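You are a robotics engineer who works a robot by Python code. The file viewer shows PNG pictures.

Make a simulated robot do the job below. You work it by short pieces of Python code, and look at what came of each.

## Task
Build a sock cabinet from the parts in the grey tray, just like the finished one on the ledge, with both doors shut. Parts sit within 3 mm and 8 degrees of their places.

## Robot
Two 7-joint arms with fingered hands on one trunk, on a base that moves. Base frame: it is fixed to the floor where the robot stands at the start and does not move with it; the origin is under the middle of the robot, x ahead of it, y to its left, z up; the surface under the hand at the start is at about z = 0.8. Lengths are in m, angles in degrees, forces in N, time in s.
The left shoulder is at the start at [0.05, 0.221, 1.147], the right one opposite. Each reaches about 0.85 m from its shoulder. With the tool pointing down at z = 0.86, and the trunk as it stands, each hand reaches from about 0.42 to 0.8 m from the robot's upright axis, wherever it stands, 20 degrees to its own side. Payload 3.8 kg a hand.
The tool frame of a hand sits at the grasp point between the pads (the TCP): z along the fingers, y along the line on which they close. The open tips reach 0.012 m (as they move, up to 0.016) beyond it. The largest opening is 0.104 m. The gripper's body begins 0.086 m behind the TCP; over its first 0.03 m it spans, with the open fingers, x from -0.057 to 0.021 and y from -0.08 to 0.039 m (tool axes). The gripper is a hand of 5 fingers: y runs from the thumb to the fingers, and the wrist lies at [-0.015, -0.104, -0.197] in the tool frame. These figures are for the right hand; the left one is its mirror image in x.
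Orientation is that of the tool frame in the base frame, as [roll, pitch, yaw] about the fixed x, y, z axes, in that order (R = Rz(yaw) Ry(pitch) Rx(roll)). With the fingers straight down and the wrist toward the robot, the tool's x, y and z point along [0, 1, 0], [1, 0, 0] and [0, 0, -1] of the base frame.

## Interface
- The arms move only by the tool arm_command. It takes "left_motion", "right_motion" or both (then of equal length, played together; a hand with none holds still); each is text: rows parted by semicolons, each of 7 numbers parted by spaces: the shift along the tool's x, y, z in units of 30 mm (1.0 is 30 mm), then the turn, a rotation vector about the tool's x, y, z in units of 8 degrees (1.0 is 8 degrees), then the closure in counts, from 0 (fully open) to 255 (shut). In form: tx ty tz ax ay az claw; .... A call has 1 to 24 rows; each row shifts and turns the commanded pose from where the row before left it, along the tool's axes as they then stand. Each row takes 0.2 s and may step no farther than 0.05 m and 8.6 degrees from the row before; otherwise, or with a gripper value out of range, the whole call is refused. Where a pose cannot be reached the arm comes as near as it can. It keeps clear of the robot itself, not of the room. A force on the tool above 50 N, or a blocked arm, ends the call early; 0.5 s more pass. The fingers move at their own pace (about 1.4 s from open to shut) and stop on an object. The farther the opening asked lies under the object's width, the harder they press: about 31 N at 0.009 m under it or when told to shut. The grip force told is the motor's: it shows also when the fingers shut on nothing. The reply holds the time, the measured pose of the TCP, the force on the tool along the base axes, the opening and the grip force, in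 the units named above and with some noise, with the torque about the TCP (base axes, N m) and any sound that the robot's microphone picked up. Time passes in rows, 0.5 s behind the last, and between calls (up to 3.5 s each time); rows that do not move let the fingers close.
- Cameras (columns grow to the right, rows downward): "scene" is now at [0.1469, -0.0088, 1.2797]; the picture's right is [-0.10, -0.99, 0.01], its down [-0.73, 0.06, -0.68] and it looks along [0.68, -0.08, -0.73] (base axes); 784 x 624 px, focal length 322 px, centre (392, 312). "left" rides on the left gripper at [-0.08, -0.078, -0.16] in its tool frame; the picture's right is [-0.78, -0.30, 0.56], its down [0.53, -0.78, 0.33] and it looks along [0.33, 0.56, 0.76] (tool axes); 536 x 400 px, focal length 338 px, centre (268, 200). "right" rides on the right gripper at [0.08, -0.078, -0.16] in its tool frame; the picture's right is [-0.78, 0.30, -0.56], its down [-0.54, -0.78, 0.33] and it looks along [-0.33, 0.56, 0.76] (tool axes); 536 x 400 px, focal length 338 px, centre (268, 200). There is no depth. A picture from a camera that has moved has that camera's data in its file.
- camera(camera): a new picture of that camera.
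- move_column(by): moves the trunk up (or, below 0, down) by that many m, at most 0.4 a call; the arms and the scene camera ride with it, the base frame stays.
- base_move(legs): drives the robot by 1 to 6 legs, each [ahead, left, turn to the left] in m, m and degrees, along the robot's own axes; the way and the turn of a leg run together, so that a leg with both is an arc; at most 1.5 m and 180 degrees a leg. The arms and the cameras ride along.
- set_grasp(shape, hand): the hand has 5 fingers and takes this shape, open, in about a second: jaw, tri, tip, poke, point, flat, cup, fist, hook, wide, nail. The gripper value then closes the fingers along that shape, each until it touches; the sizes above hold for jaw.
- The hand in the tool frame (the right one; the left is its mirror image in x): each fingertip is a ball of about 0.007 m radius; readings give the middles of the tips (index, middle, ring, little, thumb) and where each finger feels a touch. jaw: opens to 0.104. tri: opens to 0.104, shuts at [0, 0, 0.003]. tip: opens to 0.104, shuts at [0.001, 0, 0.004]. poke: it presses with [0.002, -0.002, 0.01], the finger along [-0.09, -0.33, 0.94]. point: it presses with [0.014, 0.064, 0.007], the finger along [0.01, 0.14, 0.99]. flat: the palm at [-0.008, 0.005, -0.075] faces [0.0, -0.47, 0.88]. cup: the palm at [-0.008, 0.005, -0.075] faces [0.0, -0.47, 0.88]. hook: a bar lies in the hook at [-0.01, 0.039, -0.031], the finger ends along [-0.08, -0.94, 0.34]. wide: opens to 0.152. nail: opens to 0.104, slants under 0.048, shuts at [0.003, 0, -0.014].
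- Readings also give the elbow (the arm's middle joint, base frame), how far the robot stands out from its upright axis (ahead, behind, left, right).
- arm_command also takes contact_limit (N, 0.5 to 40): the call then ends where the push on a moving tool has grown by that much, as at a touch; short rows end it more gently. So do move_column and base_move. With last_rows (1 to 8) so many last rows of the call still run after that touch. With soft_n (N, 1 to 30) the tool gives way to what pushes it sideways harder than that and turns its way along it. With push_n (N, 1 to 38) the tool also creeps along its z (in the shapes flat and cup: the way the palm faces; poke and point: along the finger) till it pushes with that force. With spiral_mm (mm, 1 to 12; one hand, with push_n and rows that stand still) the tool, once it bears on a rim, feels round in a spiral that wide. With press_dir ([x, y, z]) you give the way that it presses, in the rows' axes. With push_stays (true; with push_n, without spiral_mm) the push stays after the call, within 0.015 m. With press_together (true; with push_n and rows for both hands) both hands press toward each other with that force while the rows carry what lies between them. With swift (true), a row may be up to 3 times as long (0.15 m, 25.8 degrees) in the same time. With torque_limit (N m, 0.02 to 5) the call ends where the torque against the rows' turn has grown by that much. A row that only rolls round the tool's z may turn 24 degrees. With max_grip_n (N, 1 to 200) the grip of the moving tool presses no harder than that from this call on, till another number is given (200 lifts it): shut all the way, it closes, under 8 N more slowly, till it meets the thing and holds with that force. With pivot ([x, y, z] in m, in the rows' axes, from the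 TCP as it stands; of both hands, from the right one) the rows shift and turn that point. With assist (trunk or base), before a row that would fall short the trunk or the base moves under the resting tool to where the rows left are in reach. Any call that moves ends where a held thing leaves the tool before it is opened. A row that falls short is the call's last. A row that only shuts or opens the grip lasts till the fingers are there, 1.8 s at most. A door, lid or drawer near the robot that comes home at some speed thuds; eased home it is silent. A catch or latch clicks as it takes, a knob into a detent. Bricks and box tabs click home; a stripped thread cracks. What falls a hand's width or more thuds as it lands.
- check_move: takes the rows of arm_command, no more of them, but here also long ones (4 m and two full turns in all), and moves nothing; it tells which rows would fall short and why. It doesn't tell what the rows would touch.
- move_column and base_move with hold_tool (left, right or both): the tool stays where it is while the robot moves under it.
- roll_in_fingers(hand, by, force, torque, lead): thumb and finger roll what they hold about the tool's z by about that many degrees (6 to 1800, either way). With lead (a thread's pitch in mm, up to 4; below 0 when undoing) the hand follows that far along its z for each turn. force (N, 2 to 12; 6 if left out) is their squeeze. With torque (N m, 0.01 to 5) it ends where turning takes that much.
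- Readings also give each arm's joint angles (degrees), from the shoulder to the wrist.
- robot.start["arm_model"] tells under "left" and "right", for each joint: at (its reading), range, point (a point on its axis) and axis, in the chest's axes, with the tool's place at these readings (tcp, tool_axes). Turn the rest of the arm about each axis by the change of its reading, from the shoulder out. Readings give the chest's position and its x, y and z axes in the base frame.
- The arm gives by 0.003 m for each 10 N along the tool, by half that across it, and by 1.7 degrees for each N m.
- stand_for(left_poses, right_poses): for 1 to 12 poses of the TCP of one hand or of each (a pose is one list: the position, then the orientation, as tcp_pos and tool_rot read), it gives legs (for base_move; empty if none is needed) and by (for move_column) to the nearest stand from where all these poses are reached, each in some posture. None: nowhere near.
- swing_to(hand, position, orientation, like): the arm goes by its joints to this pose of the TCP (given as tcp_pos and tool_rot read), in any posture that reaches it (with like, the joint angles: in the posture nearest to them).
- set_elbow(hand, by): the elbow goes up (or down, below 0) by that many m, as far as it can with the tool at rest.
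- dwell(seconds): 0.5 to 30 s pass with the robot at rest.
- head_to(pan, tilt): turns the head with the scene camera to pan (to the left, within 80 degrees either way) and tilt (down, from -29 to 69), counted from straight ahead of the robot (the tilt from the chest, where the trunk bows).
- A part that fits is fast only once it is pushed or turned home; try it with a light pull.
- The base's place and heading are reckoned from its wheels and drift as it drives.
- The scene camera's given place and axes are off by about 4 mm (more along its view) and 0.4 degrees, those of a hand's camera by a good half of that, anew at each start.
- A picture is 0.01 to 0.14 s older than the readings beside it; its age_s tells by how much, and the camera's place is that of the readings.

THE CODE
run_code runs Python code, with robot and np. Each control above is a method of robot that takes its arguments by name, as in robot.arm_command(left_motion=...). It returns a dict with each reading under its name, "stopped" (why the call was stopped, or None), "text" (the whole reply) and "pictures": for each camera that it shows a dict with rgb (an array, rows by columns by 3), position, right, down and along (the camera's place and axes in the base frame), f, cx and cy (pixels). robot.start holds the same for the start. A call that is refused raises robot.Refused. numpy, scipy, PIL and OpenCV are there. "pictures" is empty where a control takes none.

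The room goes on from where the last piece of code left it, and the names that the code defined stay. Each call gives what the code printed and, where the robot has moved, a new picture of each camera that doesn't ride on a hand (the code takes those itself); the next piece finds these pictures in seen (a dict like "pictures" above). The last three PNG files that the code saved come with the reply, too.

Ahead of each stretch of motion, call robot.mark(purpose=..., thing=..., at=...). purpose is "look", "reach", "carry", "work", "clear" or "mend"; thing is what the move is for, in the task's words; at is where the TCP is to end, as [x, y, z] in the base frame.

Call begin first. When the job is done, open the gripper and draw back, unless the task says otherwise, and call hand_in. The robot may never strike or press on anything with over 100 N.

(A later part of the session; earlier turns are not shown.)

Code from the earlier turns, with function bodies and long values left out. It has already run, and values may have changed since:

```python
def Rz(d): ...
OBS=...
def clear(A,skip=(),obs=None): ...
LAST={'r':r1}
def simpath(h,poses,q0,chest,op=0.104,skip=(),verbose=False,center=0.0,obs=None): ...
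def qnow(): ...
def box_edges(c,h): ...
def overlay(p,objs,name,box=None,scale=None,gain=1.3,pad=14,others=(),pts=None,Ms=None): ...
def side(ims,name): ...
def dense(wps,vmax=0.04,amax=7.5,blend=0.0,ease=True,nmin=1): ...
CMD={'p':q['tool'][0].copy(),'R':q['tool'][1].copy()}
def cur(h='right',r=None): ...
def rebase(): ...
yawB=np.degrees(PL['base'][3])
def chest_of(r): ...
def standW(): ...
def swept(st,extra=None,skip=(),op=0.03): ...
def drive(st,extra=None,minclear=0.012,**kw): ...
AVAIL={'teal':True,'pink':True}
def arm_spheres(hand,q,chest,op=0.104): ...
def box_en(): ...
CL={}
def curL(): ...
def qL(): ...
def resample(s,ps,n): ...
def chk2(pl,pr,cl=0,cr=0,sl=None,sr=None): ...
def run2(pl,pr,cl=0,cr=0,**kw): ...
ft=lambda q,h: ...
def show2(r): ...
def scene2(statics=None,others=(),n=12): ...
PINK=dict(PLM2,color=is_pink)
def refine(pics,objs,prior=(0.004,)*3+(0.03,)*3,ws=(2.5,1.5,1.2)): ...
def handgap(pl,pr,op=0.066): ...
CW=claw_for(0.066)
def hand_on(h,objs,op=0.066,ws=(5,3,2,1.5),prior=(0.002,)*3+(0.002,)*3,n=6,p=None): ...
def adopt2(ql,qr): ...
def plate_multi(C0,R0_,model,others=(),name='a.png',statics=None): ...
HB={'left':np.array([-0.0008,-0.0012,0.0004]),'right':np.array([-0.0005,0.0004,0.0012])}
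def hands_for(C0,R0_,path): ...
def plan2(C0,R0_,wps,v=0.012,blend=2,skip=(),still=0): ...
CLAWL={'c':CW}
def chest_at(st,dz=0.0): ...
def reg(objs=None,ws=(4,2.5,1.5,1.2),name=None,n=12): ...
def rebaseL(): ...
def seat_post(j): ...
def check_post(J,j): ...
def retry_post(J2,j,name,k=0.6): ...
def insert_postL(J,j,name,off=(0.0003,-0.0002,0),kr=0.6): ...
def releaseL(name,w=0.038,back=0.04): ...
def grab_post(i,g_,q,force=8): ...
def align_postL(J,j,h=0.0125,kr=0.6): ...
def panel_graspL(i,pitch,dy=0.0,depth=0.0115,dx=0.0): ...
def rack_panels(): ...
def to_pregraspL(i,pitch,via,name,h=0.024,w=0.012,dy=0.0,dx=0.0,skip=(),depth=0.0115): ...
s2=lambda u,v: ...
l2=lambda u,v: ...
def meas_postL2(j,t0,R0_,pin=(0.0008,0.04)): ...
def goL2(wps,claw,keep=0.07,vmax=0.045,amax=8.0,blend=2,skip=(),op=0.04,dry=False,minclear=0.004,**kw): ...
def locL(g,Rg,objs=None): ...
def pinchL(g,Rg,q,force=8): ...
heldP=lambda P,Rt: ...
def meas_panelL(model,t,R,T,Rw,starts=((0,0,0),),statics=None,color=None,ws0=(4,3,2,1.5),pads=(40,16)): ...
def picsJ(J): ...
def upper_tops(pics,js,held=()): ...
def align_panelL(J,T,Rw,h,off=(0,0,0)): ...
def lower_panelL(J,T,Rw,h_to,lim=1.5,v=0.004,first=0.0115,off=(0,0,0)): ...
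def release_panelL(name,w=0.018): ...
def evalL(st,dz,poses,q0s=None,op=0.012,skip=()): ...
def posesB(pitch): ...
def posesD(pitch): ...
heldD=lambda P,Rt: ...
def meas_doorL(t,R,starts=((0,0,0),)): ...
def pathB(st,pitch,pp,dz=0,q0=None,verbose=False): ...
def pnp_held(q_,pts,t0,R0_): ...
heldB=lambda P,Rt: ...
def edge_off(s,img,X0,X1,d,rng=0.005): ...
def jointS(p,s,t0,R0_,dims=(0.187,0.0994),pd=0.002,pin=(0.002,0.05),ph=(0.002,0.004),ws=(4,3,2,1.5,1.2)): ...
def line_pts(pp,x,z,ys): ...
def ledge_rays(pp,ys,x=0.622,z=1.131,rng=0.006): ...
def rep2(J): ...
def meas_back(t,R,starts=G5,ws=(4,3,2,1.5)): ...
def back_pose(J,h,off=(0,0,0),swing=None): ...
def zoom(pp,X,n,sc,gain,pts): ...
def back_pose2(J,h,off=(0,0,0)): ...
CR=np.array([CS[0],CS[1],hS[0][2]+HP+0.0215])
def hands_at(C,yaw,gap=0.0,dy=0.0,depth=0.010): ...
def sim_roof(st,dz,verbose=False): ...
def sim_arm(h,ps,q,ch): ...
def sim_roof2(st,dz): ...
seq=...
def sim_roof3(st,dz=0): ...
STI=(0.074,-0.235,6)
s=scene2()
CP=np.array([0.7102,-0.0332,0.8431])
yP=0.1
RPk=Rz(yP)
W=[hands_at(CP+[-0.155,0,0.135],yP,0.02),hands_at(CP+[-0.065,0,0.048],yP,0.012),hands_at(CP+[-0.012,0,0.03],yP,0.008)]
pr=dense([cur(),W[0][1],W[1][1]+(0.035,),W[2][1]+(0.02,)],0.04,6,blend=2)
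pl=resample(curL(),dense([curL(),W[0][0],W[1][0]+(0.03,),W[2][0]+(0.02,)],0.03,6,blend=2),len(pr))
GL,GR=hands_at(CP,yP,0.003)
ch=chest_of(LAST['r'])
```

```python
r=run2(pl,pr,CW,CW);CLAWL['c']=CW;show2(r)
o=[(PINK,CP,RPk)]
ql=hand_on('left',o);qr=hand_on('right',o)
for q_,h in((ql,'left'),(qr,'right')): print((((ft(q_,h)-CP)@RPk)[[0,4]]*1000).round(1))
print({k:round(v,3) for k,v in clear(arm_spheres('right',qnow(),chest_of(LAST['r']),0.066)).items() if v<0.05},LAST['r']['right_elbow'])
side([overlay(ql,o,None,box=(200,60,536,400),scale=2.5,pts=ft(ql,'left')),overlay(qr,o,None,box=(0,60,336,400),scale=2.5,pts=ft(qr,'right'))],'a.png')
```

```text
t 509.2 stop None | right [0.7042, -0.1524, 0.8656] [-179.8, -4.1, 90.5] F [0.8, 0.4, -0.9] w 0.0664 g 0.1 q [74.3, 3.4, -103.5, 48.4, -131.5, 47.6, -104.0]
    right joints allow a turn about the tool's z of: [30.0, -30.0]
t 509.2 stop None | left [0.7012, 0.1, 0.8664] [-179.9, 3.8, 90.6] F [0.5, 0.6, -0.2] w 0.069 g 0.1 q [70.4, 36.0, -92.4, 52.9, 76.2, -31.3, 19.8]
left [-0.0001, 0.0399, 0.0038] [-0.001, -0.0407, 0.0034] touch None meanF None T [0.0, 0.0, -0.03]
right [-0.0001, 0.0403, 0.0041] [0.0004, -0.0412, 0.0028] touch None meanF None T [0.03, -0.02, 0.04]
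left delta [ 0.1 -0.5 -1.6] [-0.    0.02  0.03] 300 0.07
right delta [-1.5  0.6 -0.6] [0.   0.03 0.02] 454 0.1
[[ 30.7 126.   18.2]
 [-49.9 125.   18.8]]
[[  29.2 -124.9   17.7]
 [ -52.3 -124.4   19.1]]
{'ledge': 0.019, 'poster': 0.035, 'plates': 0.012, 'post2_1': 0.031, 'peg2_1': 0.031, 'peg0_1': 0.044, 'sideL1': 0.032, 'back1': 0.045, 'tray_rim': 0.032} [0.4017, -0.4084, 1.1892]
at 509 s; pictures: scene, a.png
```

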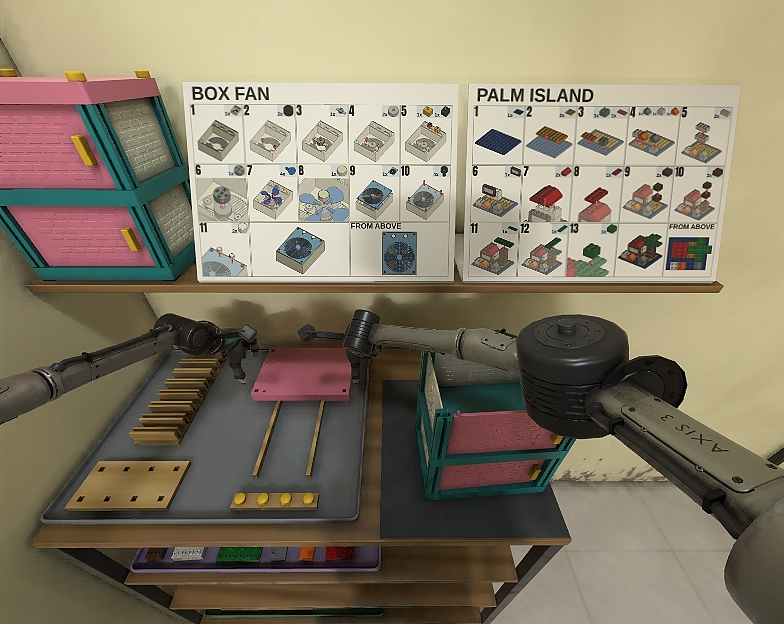

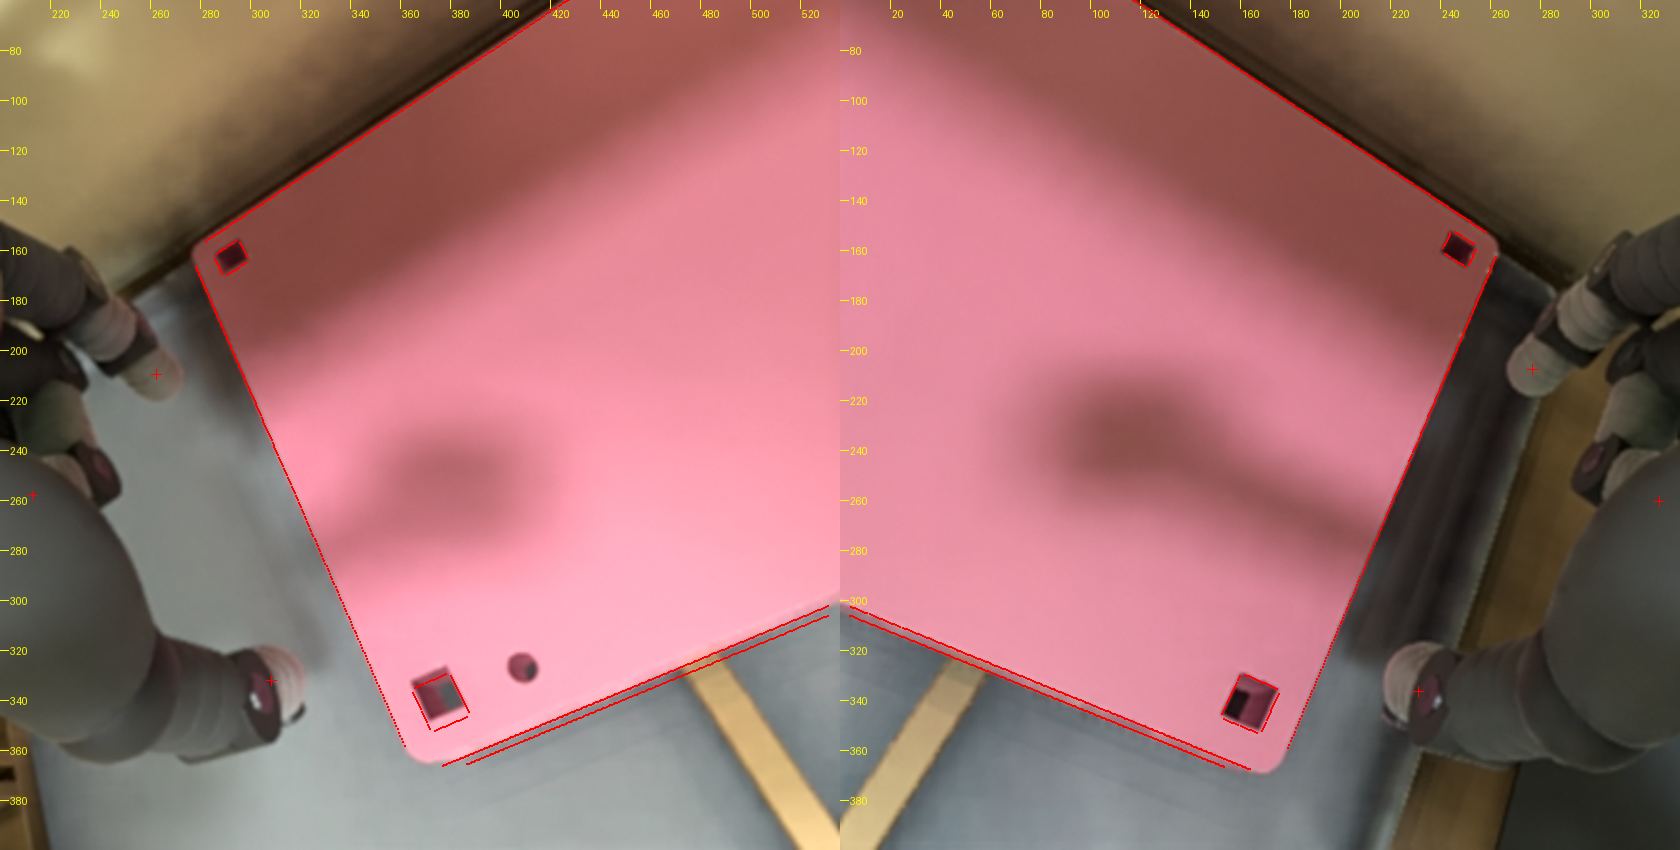

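```python
PINK2=dict(PINK,edges=[e for e in PINK['edges'] if not(abs(e[0][2]+0.0215)<1e-4 and abs(e[1][2]+0.0215)<1e-4)]);print(len(PINK['edges']),len(PINK2['edges']),PINK.keys())
o2=[(PINK2,CP,RPk)]
ql=hand_on('left',o2,ws=(8,6,4,2,1.5),prior=(0.004,)*3+(0.003,)*3);qr=hand_on('right',o2,ws=(8,6,4,2,1.5),prior=(0.004,)*3+(0.003,)*3)
for q_,h in((ql,'left'),(qr,'right')): print((((ft(q_,h)-CP)@RPk)[[0,4]]*1000).round(1))
side([overlay(ql,o2,None,box=(200,60,536,400),scale=2.5,pts=ft(ql,'left')),overlay(qr,o2,None,box=(0,60,336,400),scale=2.5,pts=ft(qr,'right'))],'a.png')
```

```text
24 20 dict_keys(['boxes', 'edges', 'color'])
left delta [ 0.1 -0.5 -1.6] [-0.01  0.03  0.04] 301 0.07
right delta [-0.2  0.4 -1.2] [0.   0.03 0.04] 297 0.09
[[ 30.7 126.   18.1]
 [-49.9 125.   18.7]]
[[  30.5 -125.1   17.2]
 [ -51.  -124.5   18.6]]
at 509 s; pictures: a.png
```

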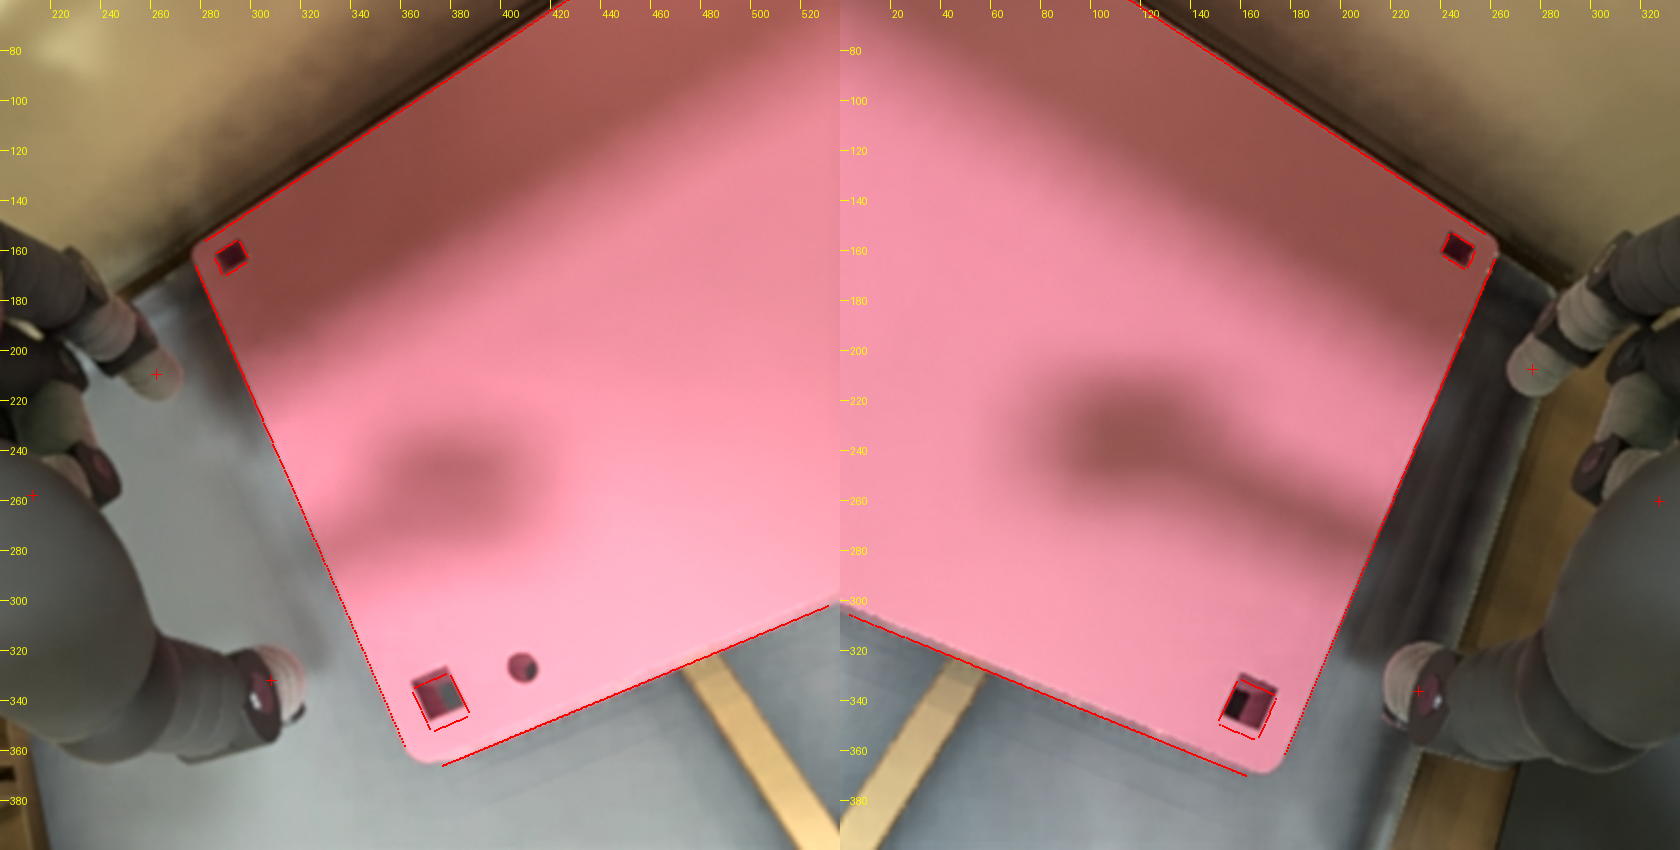

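```python
PINK2=dict(PINK2,color=None);o2=[(PINK2,CP,RPk)]
ql=hand_on('left',o2,ws=(6,4,2,1.5),prior=(0.003,)*3+(0.003,)*3);qr=hand_on('right',o2,ws=(6,4,2,1.5),prior=(0.003,)*3+(0.003,)*3)
for q_,h in((ql,'left'),(qr,'right')): print((((ft(q_,h)-CP)@RPk)[[0,4]]*1000).round(1))
side([overlay(ql,o2,None,box=(200,60,536,400),scale=2.5,pts=ft(ql,'left')),overlay(qr,o2,None,box=(0,60,336,400),scale=2.5,pts=ft(qr,'right'))],'a.png')
```

```text
left delta [ 0.2 -0.2 -3. ] [-0.01  0.06  0.03] 531 0.06
right delta [-0.1  0.1 -2.4] [-0.01  0.06  0.05] 518 0.07
[[ 30.8 126.3  16.7]
 [-49.8 125.4  17.4]]
[[  30.6 -125.4   15.9]
 [ -50.9 -124.9   17.3]]
at 509 s; pictures: a.png
```

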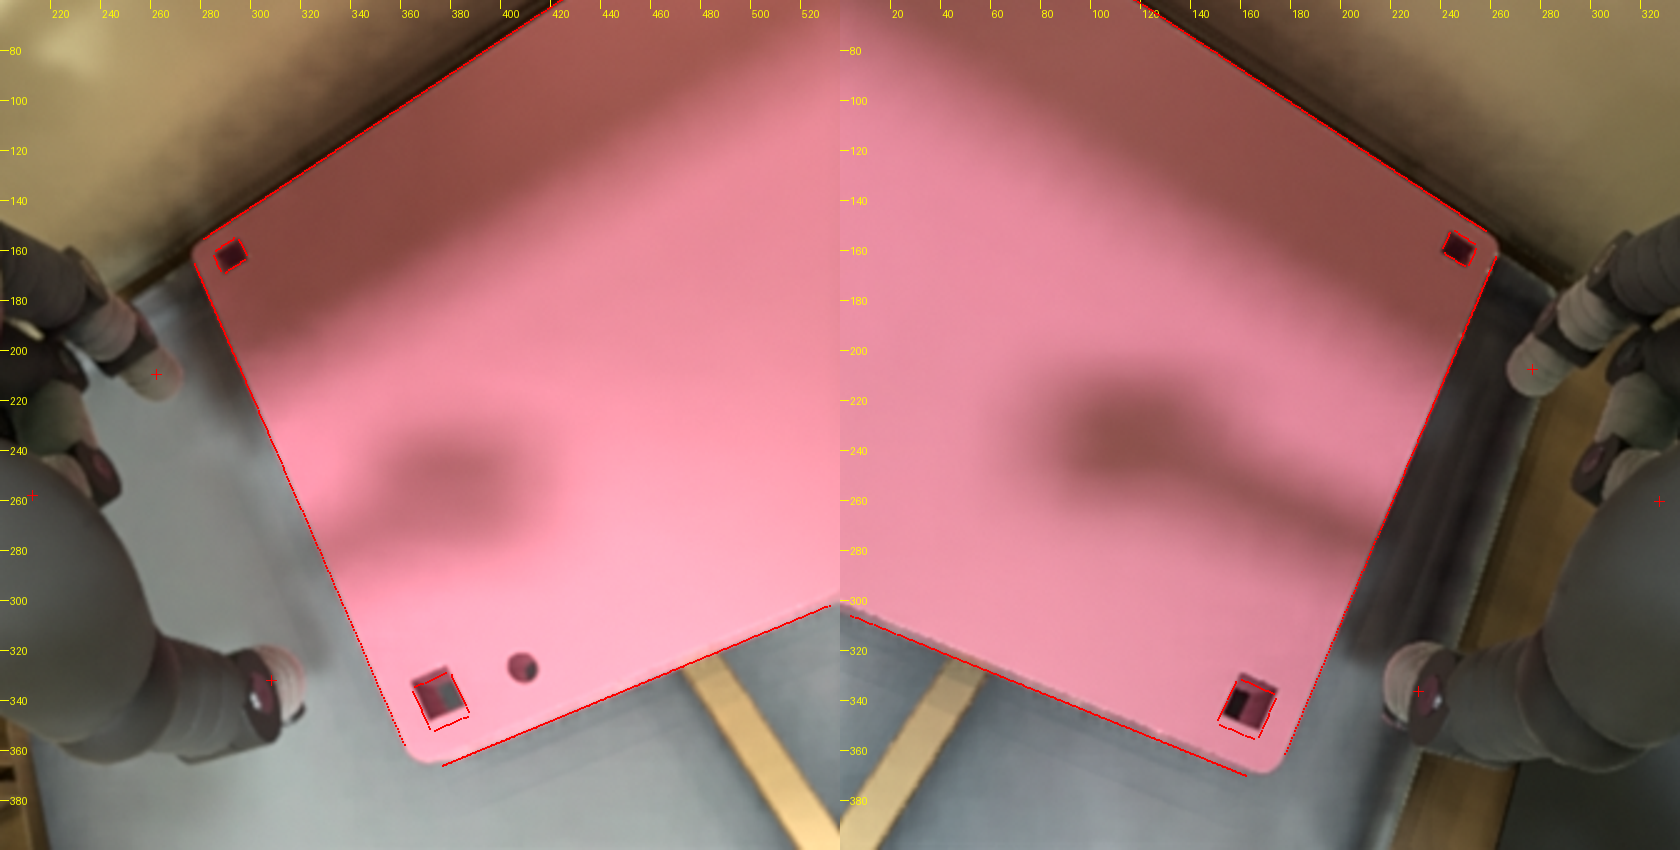

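```python
bx=([0,0,-0.01075],[0.0748,0.1098,0.01075])
hole_e=[e for e in PINK['edges'] if np.linalg.norm(np.array(e[1])-np.array(e[0]))<0.015 and abs(e[0][2])<1e-6 and abs(e[1][2])<1e-6];print(len(hole_e),hole_e[0],[np.round(e,4).tolist() for e in PINK['edges'][:2]])
def trim(e,d=0.006):
    a,b=np.array(e[0],float),np.array(e[1],float);L=np.linalg.norm(b-a);u=(b-a)/L;return (a+u*d,b-u*d) if L>0.05 else (a,a+u*1e-4)
PINK3=dict(boxes=PINK['boxes'],edges=[trim(e) for e in box_edges(*bx)]+hole_e,en=np.array(box_en()),color=None);o2=[(PINK3,CP,RPk)]
ql=hand_on('left',o2,ws=(6,4,2,1.5),prior=(0.003,)*3+(0.003,)*3);qr=hand_on('right',o2,ws=(6,4,2,1.5),prior=(0.003,)*3+(0.003,)*3)
for q_,h in((ql,'left'),(qr,'right')): print((((ft(q_,h)-CP)@RPk)[[0,4]]*1000).round(1))
side([overlay(ql,o2,None,box=(200,60,536,400),scale=2.5,pts=ft(ql,'left')),overlay(qr,o2,None,box=(0,60,336,400),scale=2.5,pts=ft(qr,'right'))],'a.png')
```

```text
16 (array([-0.0682, -0.1032,  0.    ]), array([-0.0594, -0.1032,  0.    ])) [[[-0.0695, -0.1095, -0.0215], [0.0695, -0.1095, -0.0215]], [[-0.0695, -0.1095, 0.0], [0.0695, -0.1095, 0.0]]]
left delta [-1.7 -0.6 -0.4] [-0.02  0.04  0.02] 536 0.06
right delta [-1.8  0.4 -0.2] [-0.01  0.05  0.05] 528 0.07
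[[ 28.8 125.9  19.3]
 [-51.8 125.   19.9]]
[[  28.9 -125.    18.1]
 [ -52.6 -124.6   19.6]]
at 509 s; pictures: a.png
```

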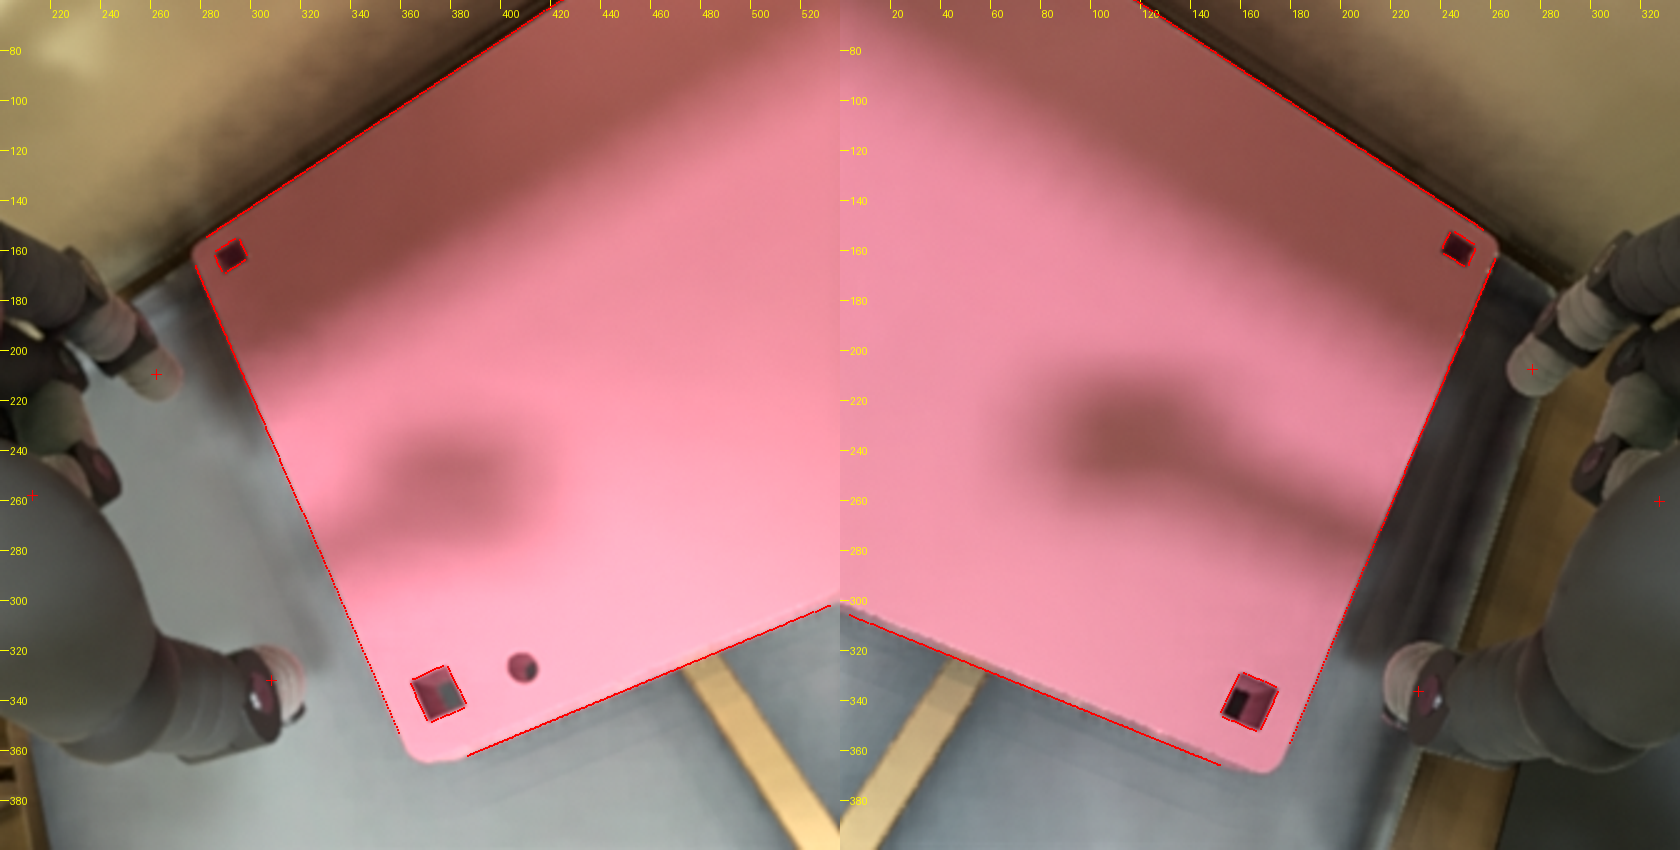

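```python
adopt2(ql,qr);GL,GR=hands_at(CP,yP,0.003,depth=0.0107)
pr=dense([cur(),(GR[0]+[0,-0.001,0.018],GR[1]),GR],0.005,3,blend=0,ease=False);pl=resample(curL(),dense([curL(),(GL[0]+[0,0.001,0.018],GL[1]),GL],0.005,3,blend=0,ease=False),len(pr))
r=run2(pl,pr,CW,CW,contact_limit=3)
ql=hand_on('left',o2,prior=(0.003,)*3+(0.003,)*3);qr=hand_on('right',o2,prior=(0.003,)*3+(0.003,)*3)
for q_,h in((ql,'left'),(qr,'right')): print((((ft(q_,h)-CP)@RPk)[[0,4]]*1000).round(1))
print({k:round(v,3) for k,v in clear(arm_spheres('right',qnow(),chest_of(LAST['r']),0.066)).items() if v<0.04},LAST['r']['right_elbow'])
side([overlay(ql,o2,None,box=(200,60,536,400),scale=2.5,pts=ft(ql,'left')),overlay(qr,o2,None,box=(0,60,336,400),scale=2.5,pts=ft(qr,'right'))],'a.png')
```

```text
t 511.4 stop None | right [0.717, -0.1475, 0.8356] [-179.9, -4.1, 90.6] F [0.9, 1.3, -0.1] w 0.0664 g 0.1 q [68.8, -4.5, -99.2, 31.7, -131.7, 42.2, -112.2]
    right joints allow a turn about the tool's z of: [10.0, -20.0]
t 511.4 stop None | left [0.7112, 0.0945, 0.8358] [-179.9, 3.8, 90.6] F [-0.1, 0.0, -0.6] w 0.069 g 0.1 q [67.1, 28.8, -89.8, 41.2, 80.8, -29.0, 11.6]
left delta [-1.7 -0.7 -0.9] [-0.05  0.05  0.04] 534 0.1
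right delta [-0.1  0.3 -0.4] [-0.12  0.04  0.01] 518 0.09
[[ 40.  119.4 -11.3]
 [-40.6 118.5 -10.8]]
[[  41.2 -120.1  -12.1]
 [ -40.3 -119.7  -10.7]]
{'table': 0.021, 'plates': -0.01, 'post2_1': 0.026, 'peg2_1': 0.032, 'post0_1': 0.024, 'peg0_1': 0.019, 'sideL1': 0.017, 'door1': 0.03, 'tray_rim': 0.007} [0.3816, -0.3694, 1.166]
at 511 s; pictures: scene, a.png
```

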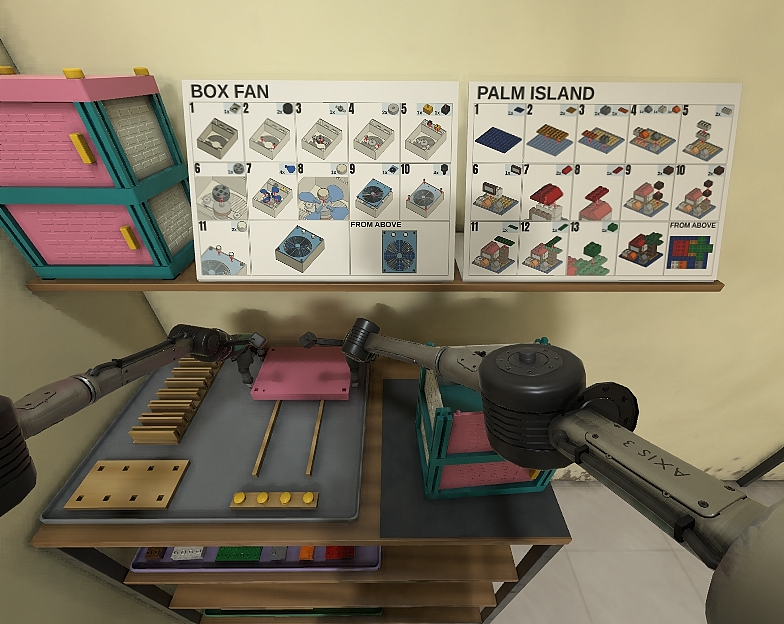

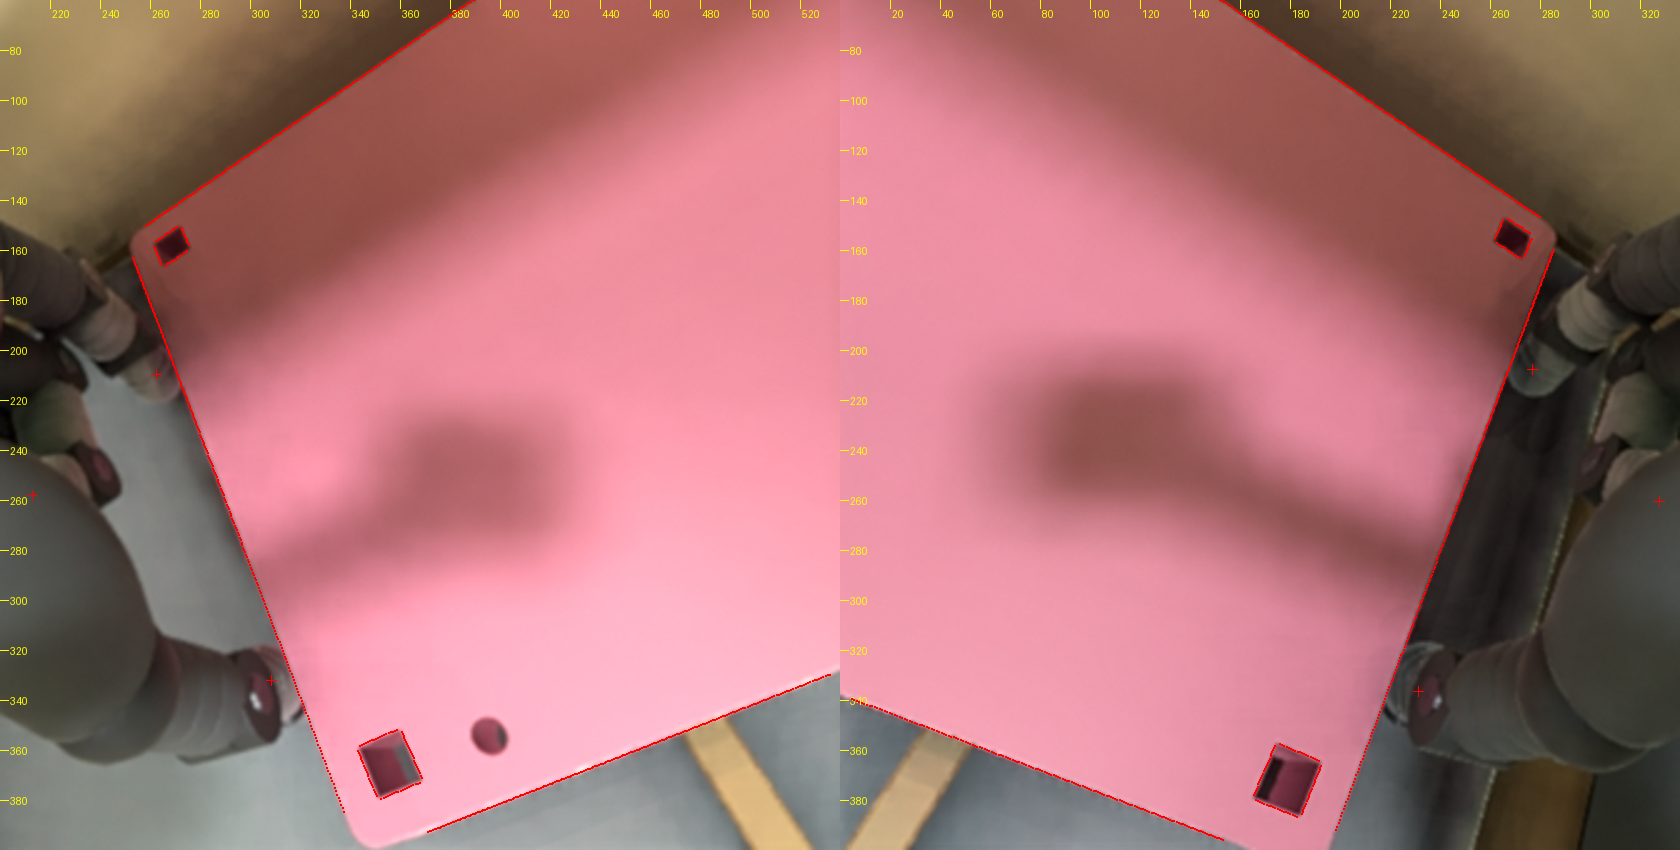

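```python
adopt2(ql,qr);(PL_,RL_),(PR_,RR_)=curL(),cur()
piv=[float(v) for v in RR_.T@(CP-[0,0,0.0107]-PR_)]
us=[0,0,0,0,0.33,0.67,1,1,1,1]
r=run2([(PL_,Rz(2.8*u)@RL_) for u in us],[(PR_,Rz(-3.0*u)@RR_) for u in us],CW,CW,push_n=20,press_together=True);show2(r)
C,Rw,pics=plate_multi(CP,RPk,PINK3)
for q_ in pics[1:]: print(q_['cam'],(((ft(q_,q_['cam'])+HB[q_['cam']]-C)@Rw)[[0,4]]*1000).round(1))
```

```text
t 513.5 stop None | right [0.7196, -0.1355, 0.8337] [179.9, -3.4, 87.1] F [-0.9, -16.5, 2.1] w 0.0647 g 0.8 q [67.3, -14.0, -98.2, 16.3, -129.6, 41.1, -115.4]
    right_touch: [[0.0029, 0.0405, -0.0032], -, -, -, [-0.0028, -0.0408, -0.0061]] | right hand out of reach, approached as far as the arm can: row 8 (row 8: the arm is stretched; short by 0.0 m and 0.0 degrees) | right joints allow a turn about the tool's z of: [0.0, 0.0]
t 513.5 stop None | left [0.712, 0.0838, 0.8348] [-180.0, 3.4, 94.2] F [0.3, 19.1, -0.1] w 0.0589 g 0.6 q [68.1, 29.0, -92.6, 44.7, 72.0, -29.5, 25.5]
left [0.0034, 0.0381, 0.004] [0.007, -0.0353, 0.0015] touch [[-0.0031, 0.04, -0.0029], None, None, None, [0.0009, -0.038, -0.003]] meanF None T [-0.05, 0.01, 0.18]
right [-0.0041, 0.0384, 0.0036] [-0.0092, -0.0372, 0.0016] touch [[0.0029, 0.0405, -0.0032], None, None, None, [-0.0028, -0.0408, -0.0061]] meanF None T [0.04, 0.02, -0.01]
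scene [0.  0.1 0.4] [-0.02 -0.02  0.03] 426 0.31
plate [ 0.7101 -0.0335  0.8434] [ 0.18 -0.26  1.12] hands [-0.2 -0.4 -0.1] [1.9 0.6 1.6] [('scene', 103), ('left', 464), ('right', 415)] 0.1
left [[ 39.3 115.2 -12.3]
 [-34.2 115.6  -9.6]]
right [[  41.5 -115.1  -10.3]
 [ -34.2 -114.5   -8.6]]
at 513 s; pictures: scene, a.png
```

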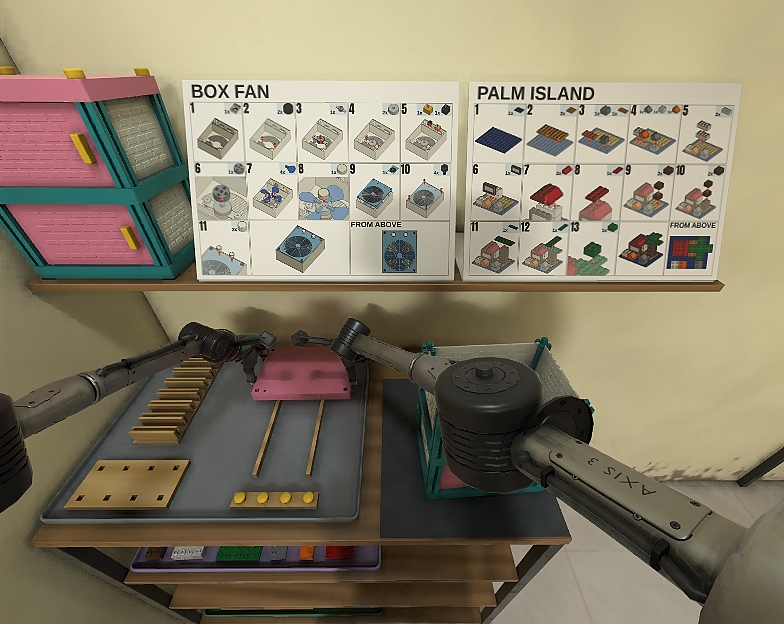

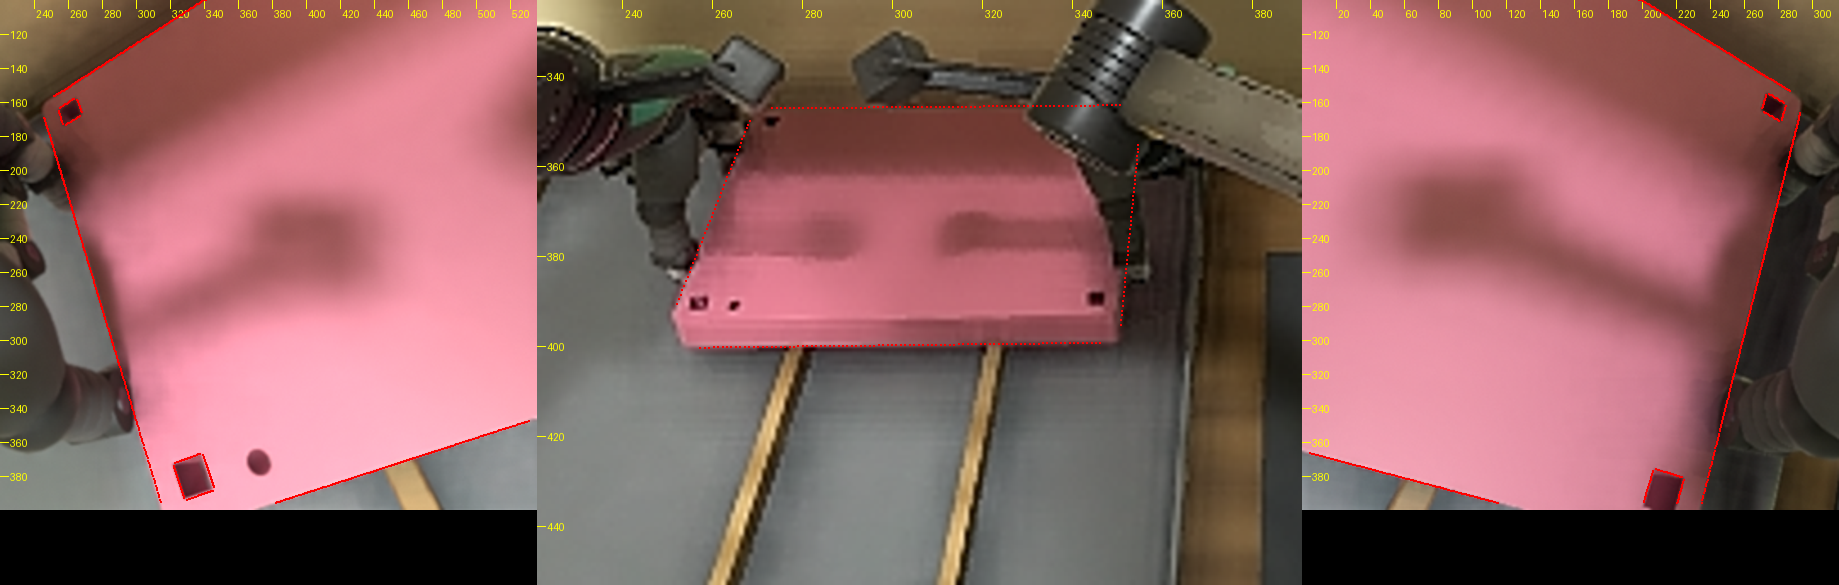

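```python
print({k:round(v,3) for k,v in clear(arm_spheres('right',qnow(),chest_of(LAST['r']),0.066)).items() if v<0.04})
OBS.pop('plates',None);AVAIL['pink']=False
robot.mark(purpose="carry",thing="pink roof",at=[float(v) for v in hands_at(CR,yawB)[1][0]])
C1=C+[-0.03,0,0.022]
pl,pr=plan2(C,Rw,[(C+[-0.005,0,0.008],Rw,0.004),(C1,Rz(1.0),0.008)],blend=1.5,still=1,skip=('runners','table','tray_rim'))
r=run2(pl,pr,CW,CW,push_n=20,press_together=True);show2(r)
C,Rw,pics=plate_multi(C1,Rz(1.0),PINK3)
def tips_on(C,Rw,pics):
    for q_ in pics[1:]: print(q_['cam'],(((ft(q_,q_['cam'])+HB[q_['cam']]-C)@Rw)[[0,4]]*1000).round(1).tolist())
tips_on(C,Rw,pics)
```

```text
{'table': 0.02, 'wallB': 0.038, 'plates': -0.018, 'runners': 0.039, 'post0_1': 0.033, 'peg0_1': 0.029, 'sideL1': 0.032, 'tray_rim': 0.013}
rows 8 plate {}
left {} ('err', np.float64(0.0), 'margin', 42, array([ 70.,  39., -95.,  61.,  63., -33.,  38.]))
right {} ('err', np.float64(0.023), 'margin', 0, array([  68.,  -23.,  -90.,    2., -128.,   44., -127.]))
every row is in reach
t 514.4 stop None | right [0.7173, -0.1345, 0.8352] [180.0, -3.4, 86.9] F [-0.8, -18.0, -1.5] w 0.0666 g 1.7 q [67.9, -11.9, -99.0, 20.6, -130.6, 42.5, -112.9]
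    right_touch: [[0.0033, 0.0414, -0.0025], -, -, -, [-0.0039, -0.0404, -0.0061]] | right hand out of reach, approached as far as the arm can: row 2 (row 2: joint 2, 4 at its end (1 is at the shoulder); short by 0.0 m and 0.0 degrees) | right joints allow a turn about the tool's z of: [0.0, 0.0]
t 514.4 stop None | left [0.709, 0.0841, 0.8364] [-179.8, 3.3, 94.3] F [0.4, 19.9, -0.4] w 0.0607 g 0.4 q [68.4, 30.1, -92.9, 46.8, 70.4, -29.9, 27.7]
left [0.0034, 0.0381, 0.004] [0.0067, -0.0363, 0.0033] touch [[-0.0031, 0.0397, -0.0025], None, None, None, [0.0014, -0.0383, -0.0039]] meanF None T [-0.09, 0.07, 0.24]
right [-0.0041, 0.0384, 0.0036] [-0.0101, -0.0386, 0.0026] touch [[0.0033, 0.0414, -0.0025], None, None, None, [-0.0039, -0.0404, -0.0061]] meanF None T [0.08, -0.09, 0.03]
scene [-0.1  0.1  0.4] [-0.02  0.01  0.06] 569 0.25
plate [ 0.6828 -0.0308  0.8745] [-0.74  4.28 -0.12] hands [-1.   0.4 -0.6] [-1.1 -0.3 -0.7] [('scene', 103), ('left', 59), ('right', 89)] 0.27
left [[66.2, 112.9, -34.2], [-8.1, 111.2, -39.0]]
right [[71.2, -117.5, -37.9], [-5.9, -119.0, -43.2]]
at 514 s; pictures: scene, a.png
```

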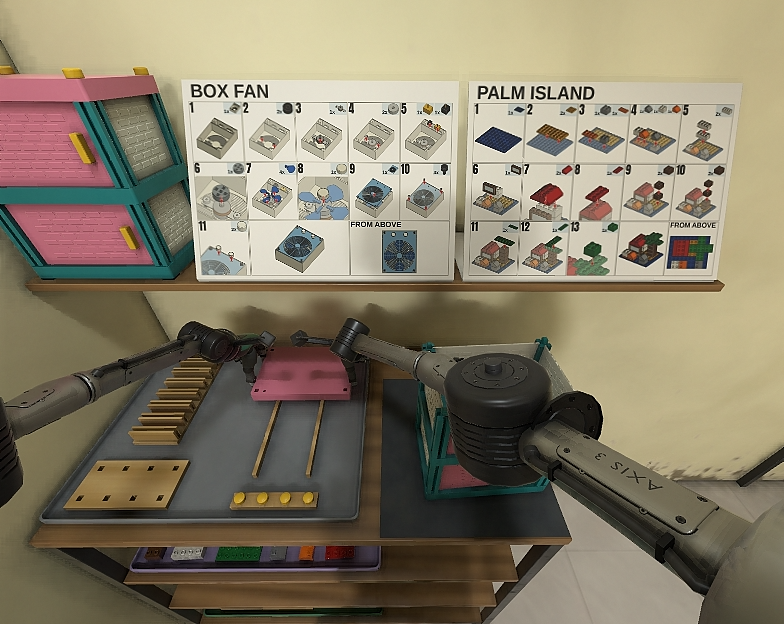

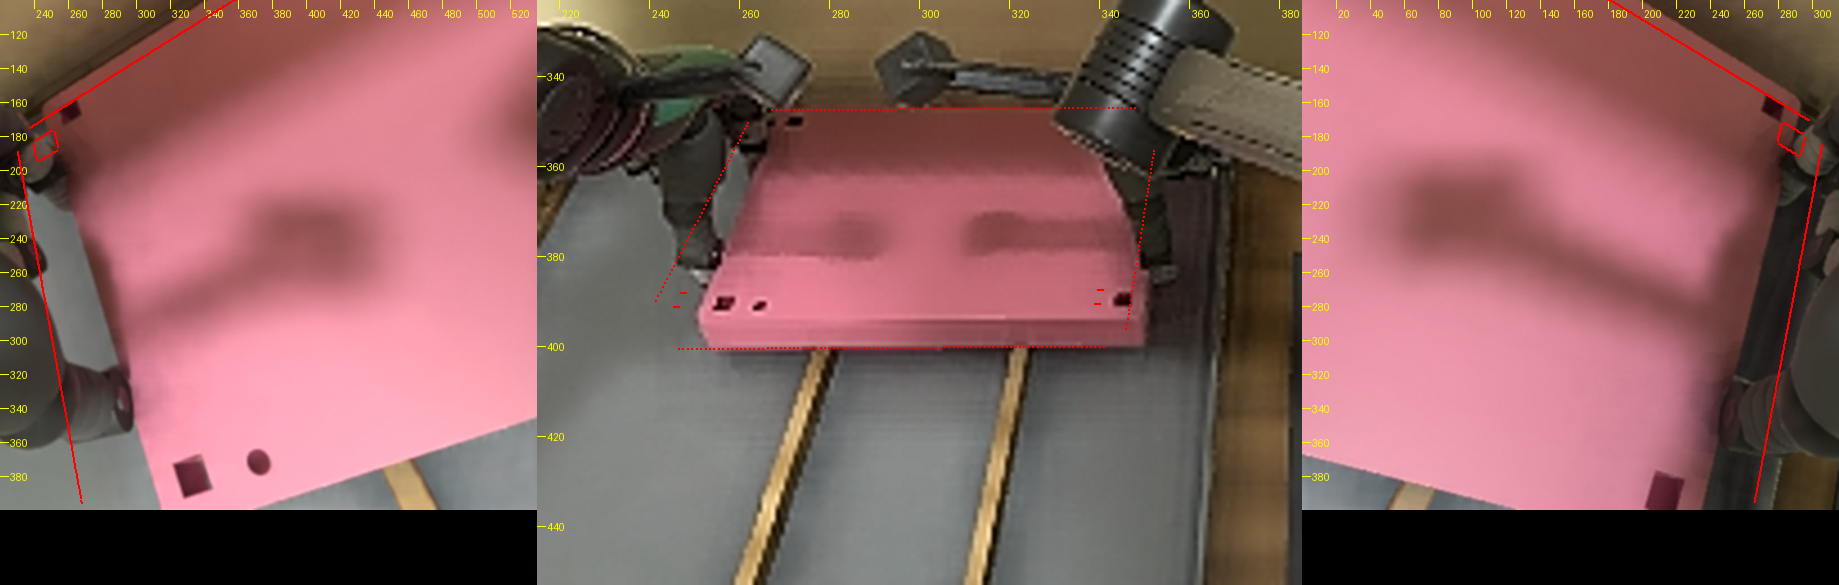

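```python
C,Rw,pics=plate_multi(CP+[-0.002,0,0.002],Rz(1.1),PINK3);tips_on(C,Rw,pics)
path=[(C+d,Rw) for d in ([-0.005,-0.002,0.003],[-0.012,-0.004,0.008],[-0.021,-0.006,0.014],[-0.03,-0.007,0.02],[-0.036,-0.008,0.024],[-0.038,-0.008,0.025])]
pl,pr=hands_for(C,Rw,path);print(chk2(pl,pr,CW,CW)[:200].split('\n')[0])
r=run2(pl,pr,CW,CW,push_n=20,press_together=True);show2(r)
def guessC(C,Rw,before):
    d=(curL()[0]+cur()[0])/2-before;return C+d,Rw
C,Rw,pics=plate_multi(*guessC(C,Rw,(pl[0][0]+pr[0][0])/2-(path[0][0]-C)),PINK3);tips_on(C,Rw,pics)
```

```text
scene [-0.1  0.1  0.4] [-0.03  0.01  0.07] 569 0.25
plate [ 0.7086 -0.0347  0.8448] [ 0.69 -0.06  1.12] hands [ 0.8 -0.3 -0.3] [0.  0.4 1.1] [('scene', 108), ('left', 467), ('right', 410)] 0.09
left [[40.1, 115.2, -12.2], [-34.3, 115.1, -11.4]]
right [[39.9, -115.2, -10.5], [-37.3, -115.1, -10.0]]
every row is in reach
t 516.1 stop None | right [0.6785, -0.1441, 0.8589] [179.9, -3.3, 86.8] F [-0.5, -21.0, -0.1] w 0.0665 g 1.0 q [73.2, 4.4, -102.5, 55.1, -137.9, 54.6, -95.3]
    right_touch: [[0.0036, 0.0408, -0.0037], -, -, -, [-0.0043, -0.0406, -0.006]] | right joints allow a turn about the tool's z of: [30.0, -40.0]
t 516.1 stop None | left [0.6715, 0.0758, 0.8618] [-179.9, 3.2, 94.5] F [-0.6, 20.7, -1.4] w 0.0614 g 0.5 q [70.2, 41.3, -94.0, 67.9, 57.3, -34.7, 44.0]
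left [0.0034, 0.0381, 0.004] [0.0078, -0.0371, 0.003] touch [[-0.0029, 0.0407, -0.0026], None, None, None, [0.0007, -0.0375, -0.0042]] meanF None T [-0.04, 0.03, 0.21]
right [-0.0031, 0.04, 0.004] [-0.009, -0.038, 0.003] touch [[0.0036, 0.0408, -0.0037], None, None, None, [-0.0043, -0.0406, -0.006]] meanF None T [0.1, -0.04, -0.09]
scene [-0.1  0.1  0.1] [-0.02  0.    0.03] 1059 0.19
plate [ 0.67   -0.042   0.8693] [ 0.73 -0.12  0.99] hands [ 0.1 -0.9  0.7] [ 0.2  0.5 -0.4] [('scene', 113), ('left', 453), ('right', 413)] 0.08
left [[39.5, 114.7, -11.5], [-35.8, 115.3, -10.3]]
right [[41.3, -114.1, -12.4], [-37.0, -113.7, -11.7]]
at 516 s; pictures: scene, a.png
```

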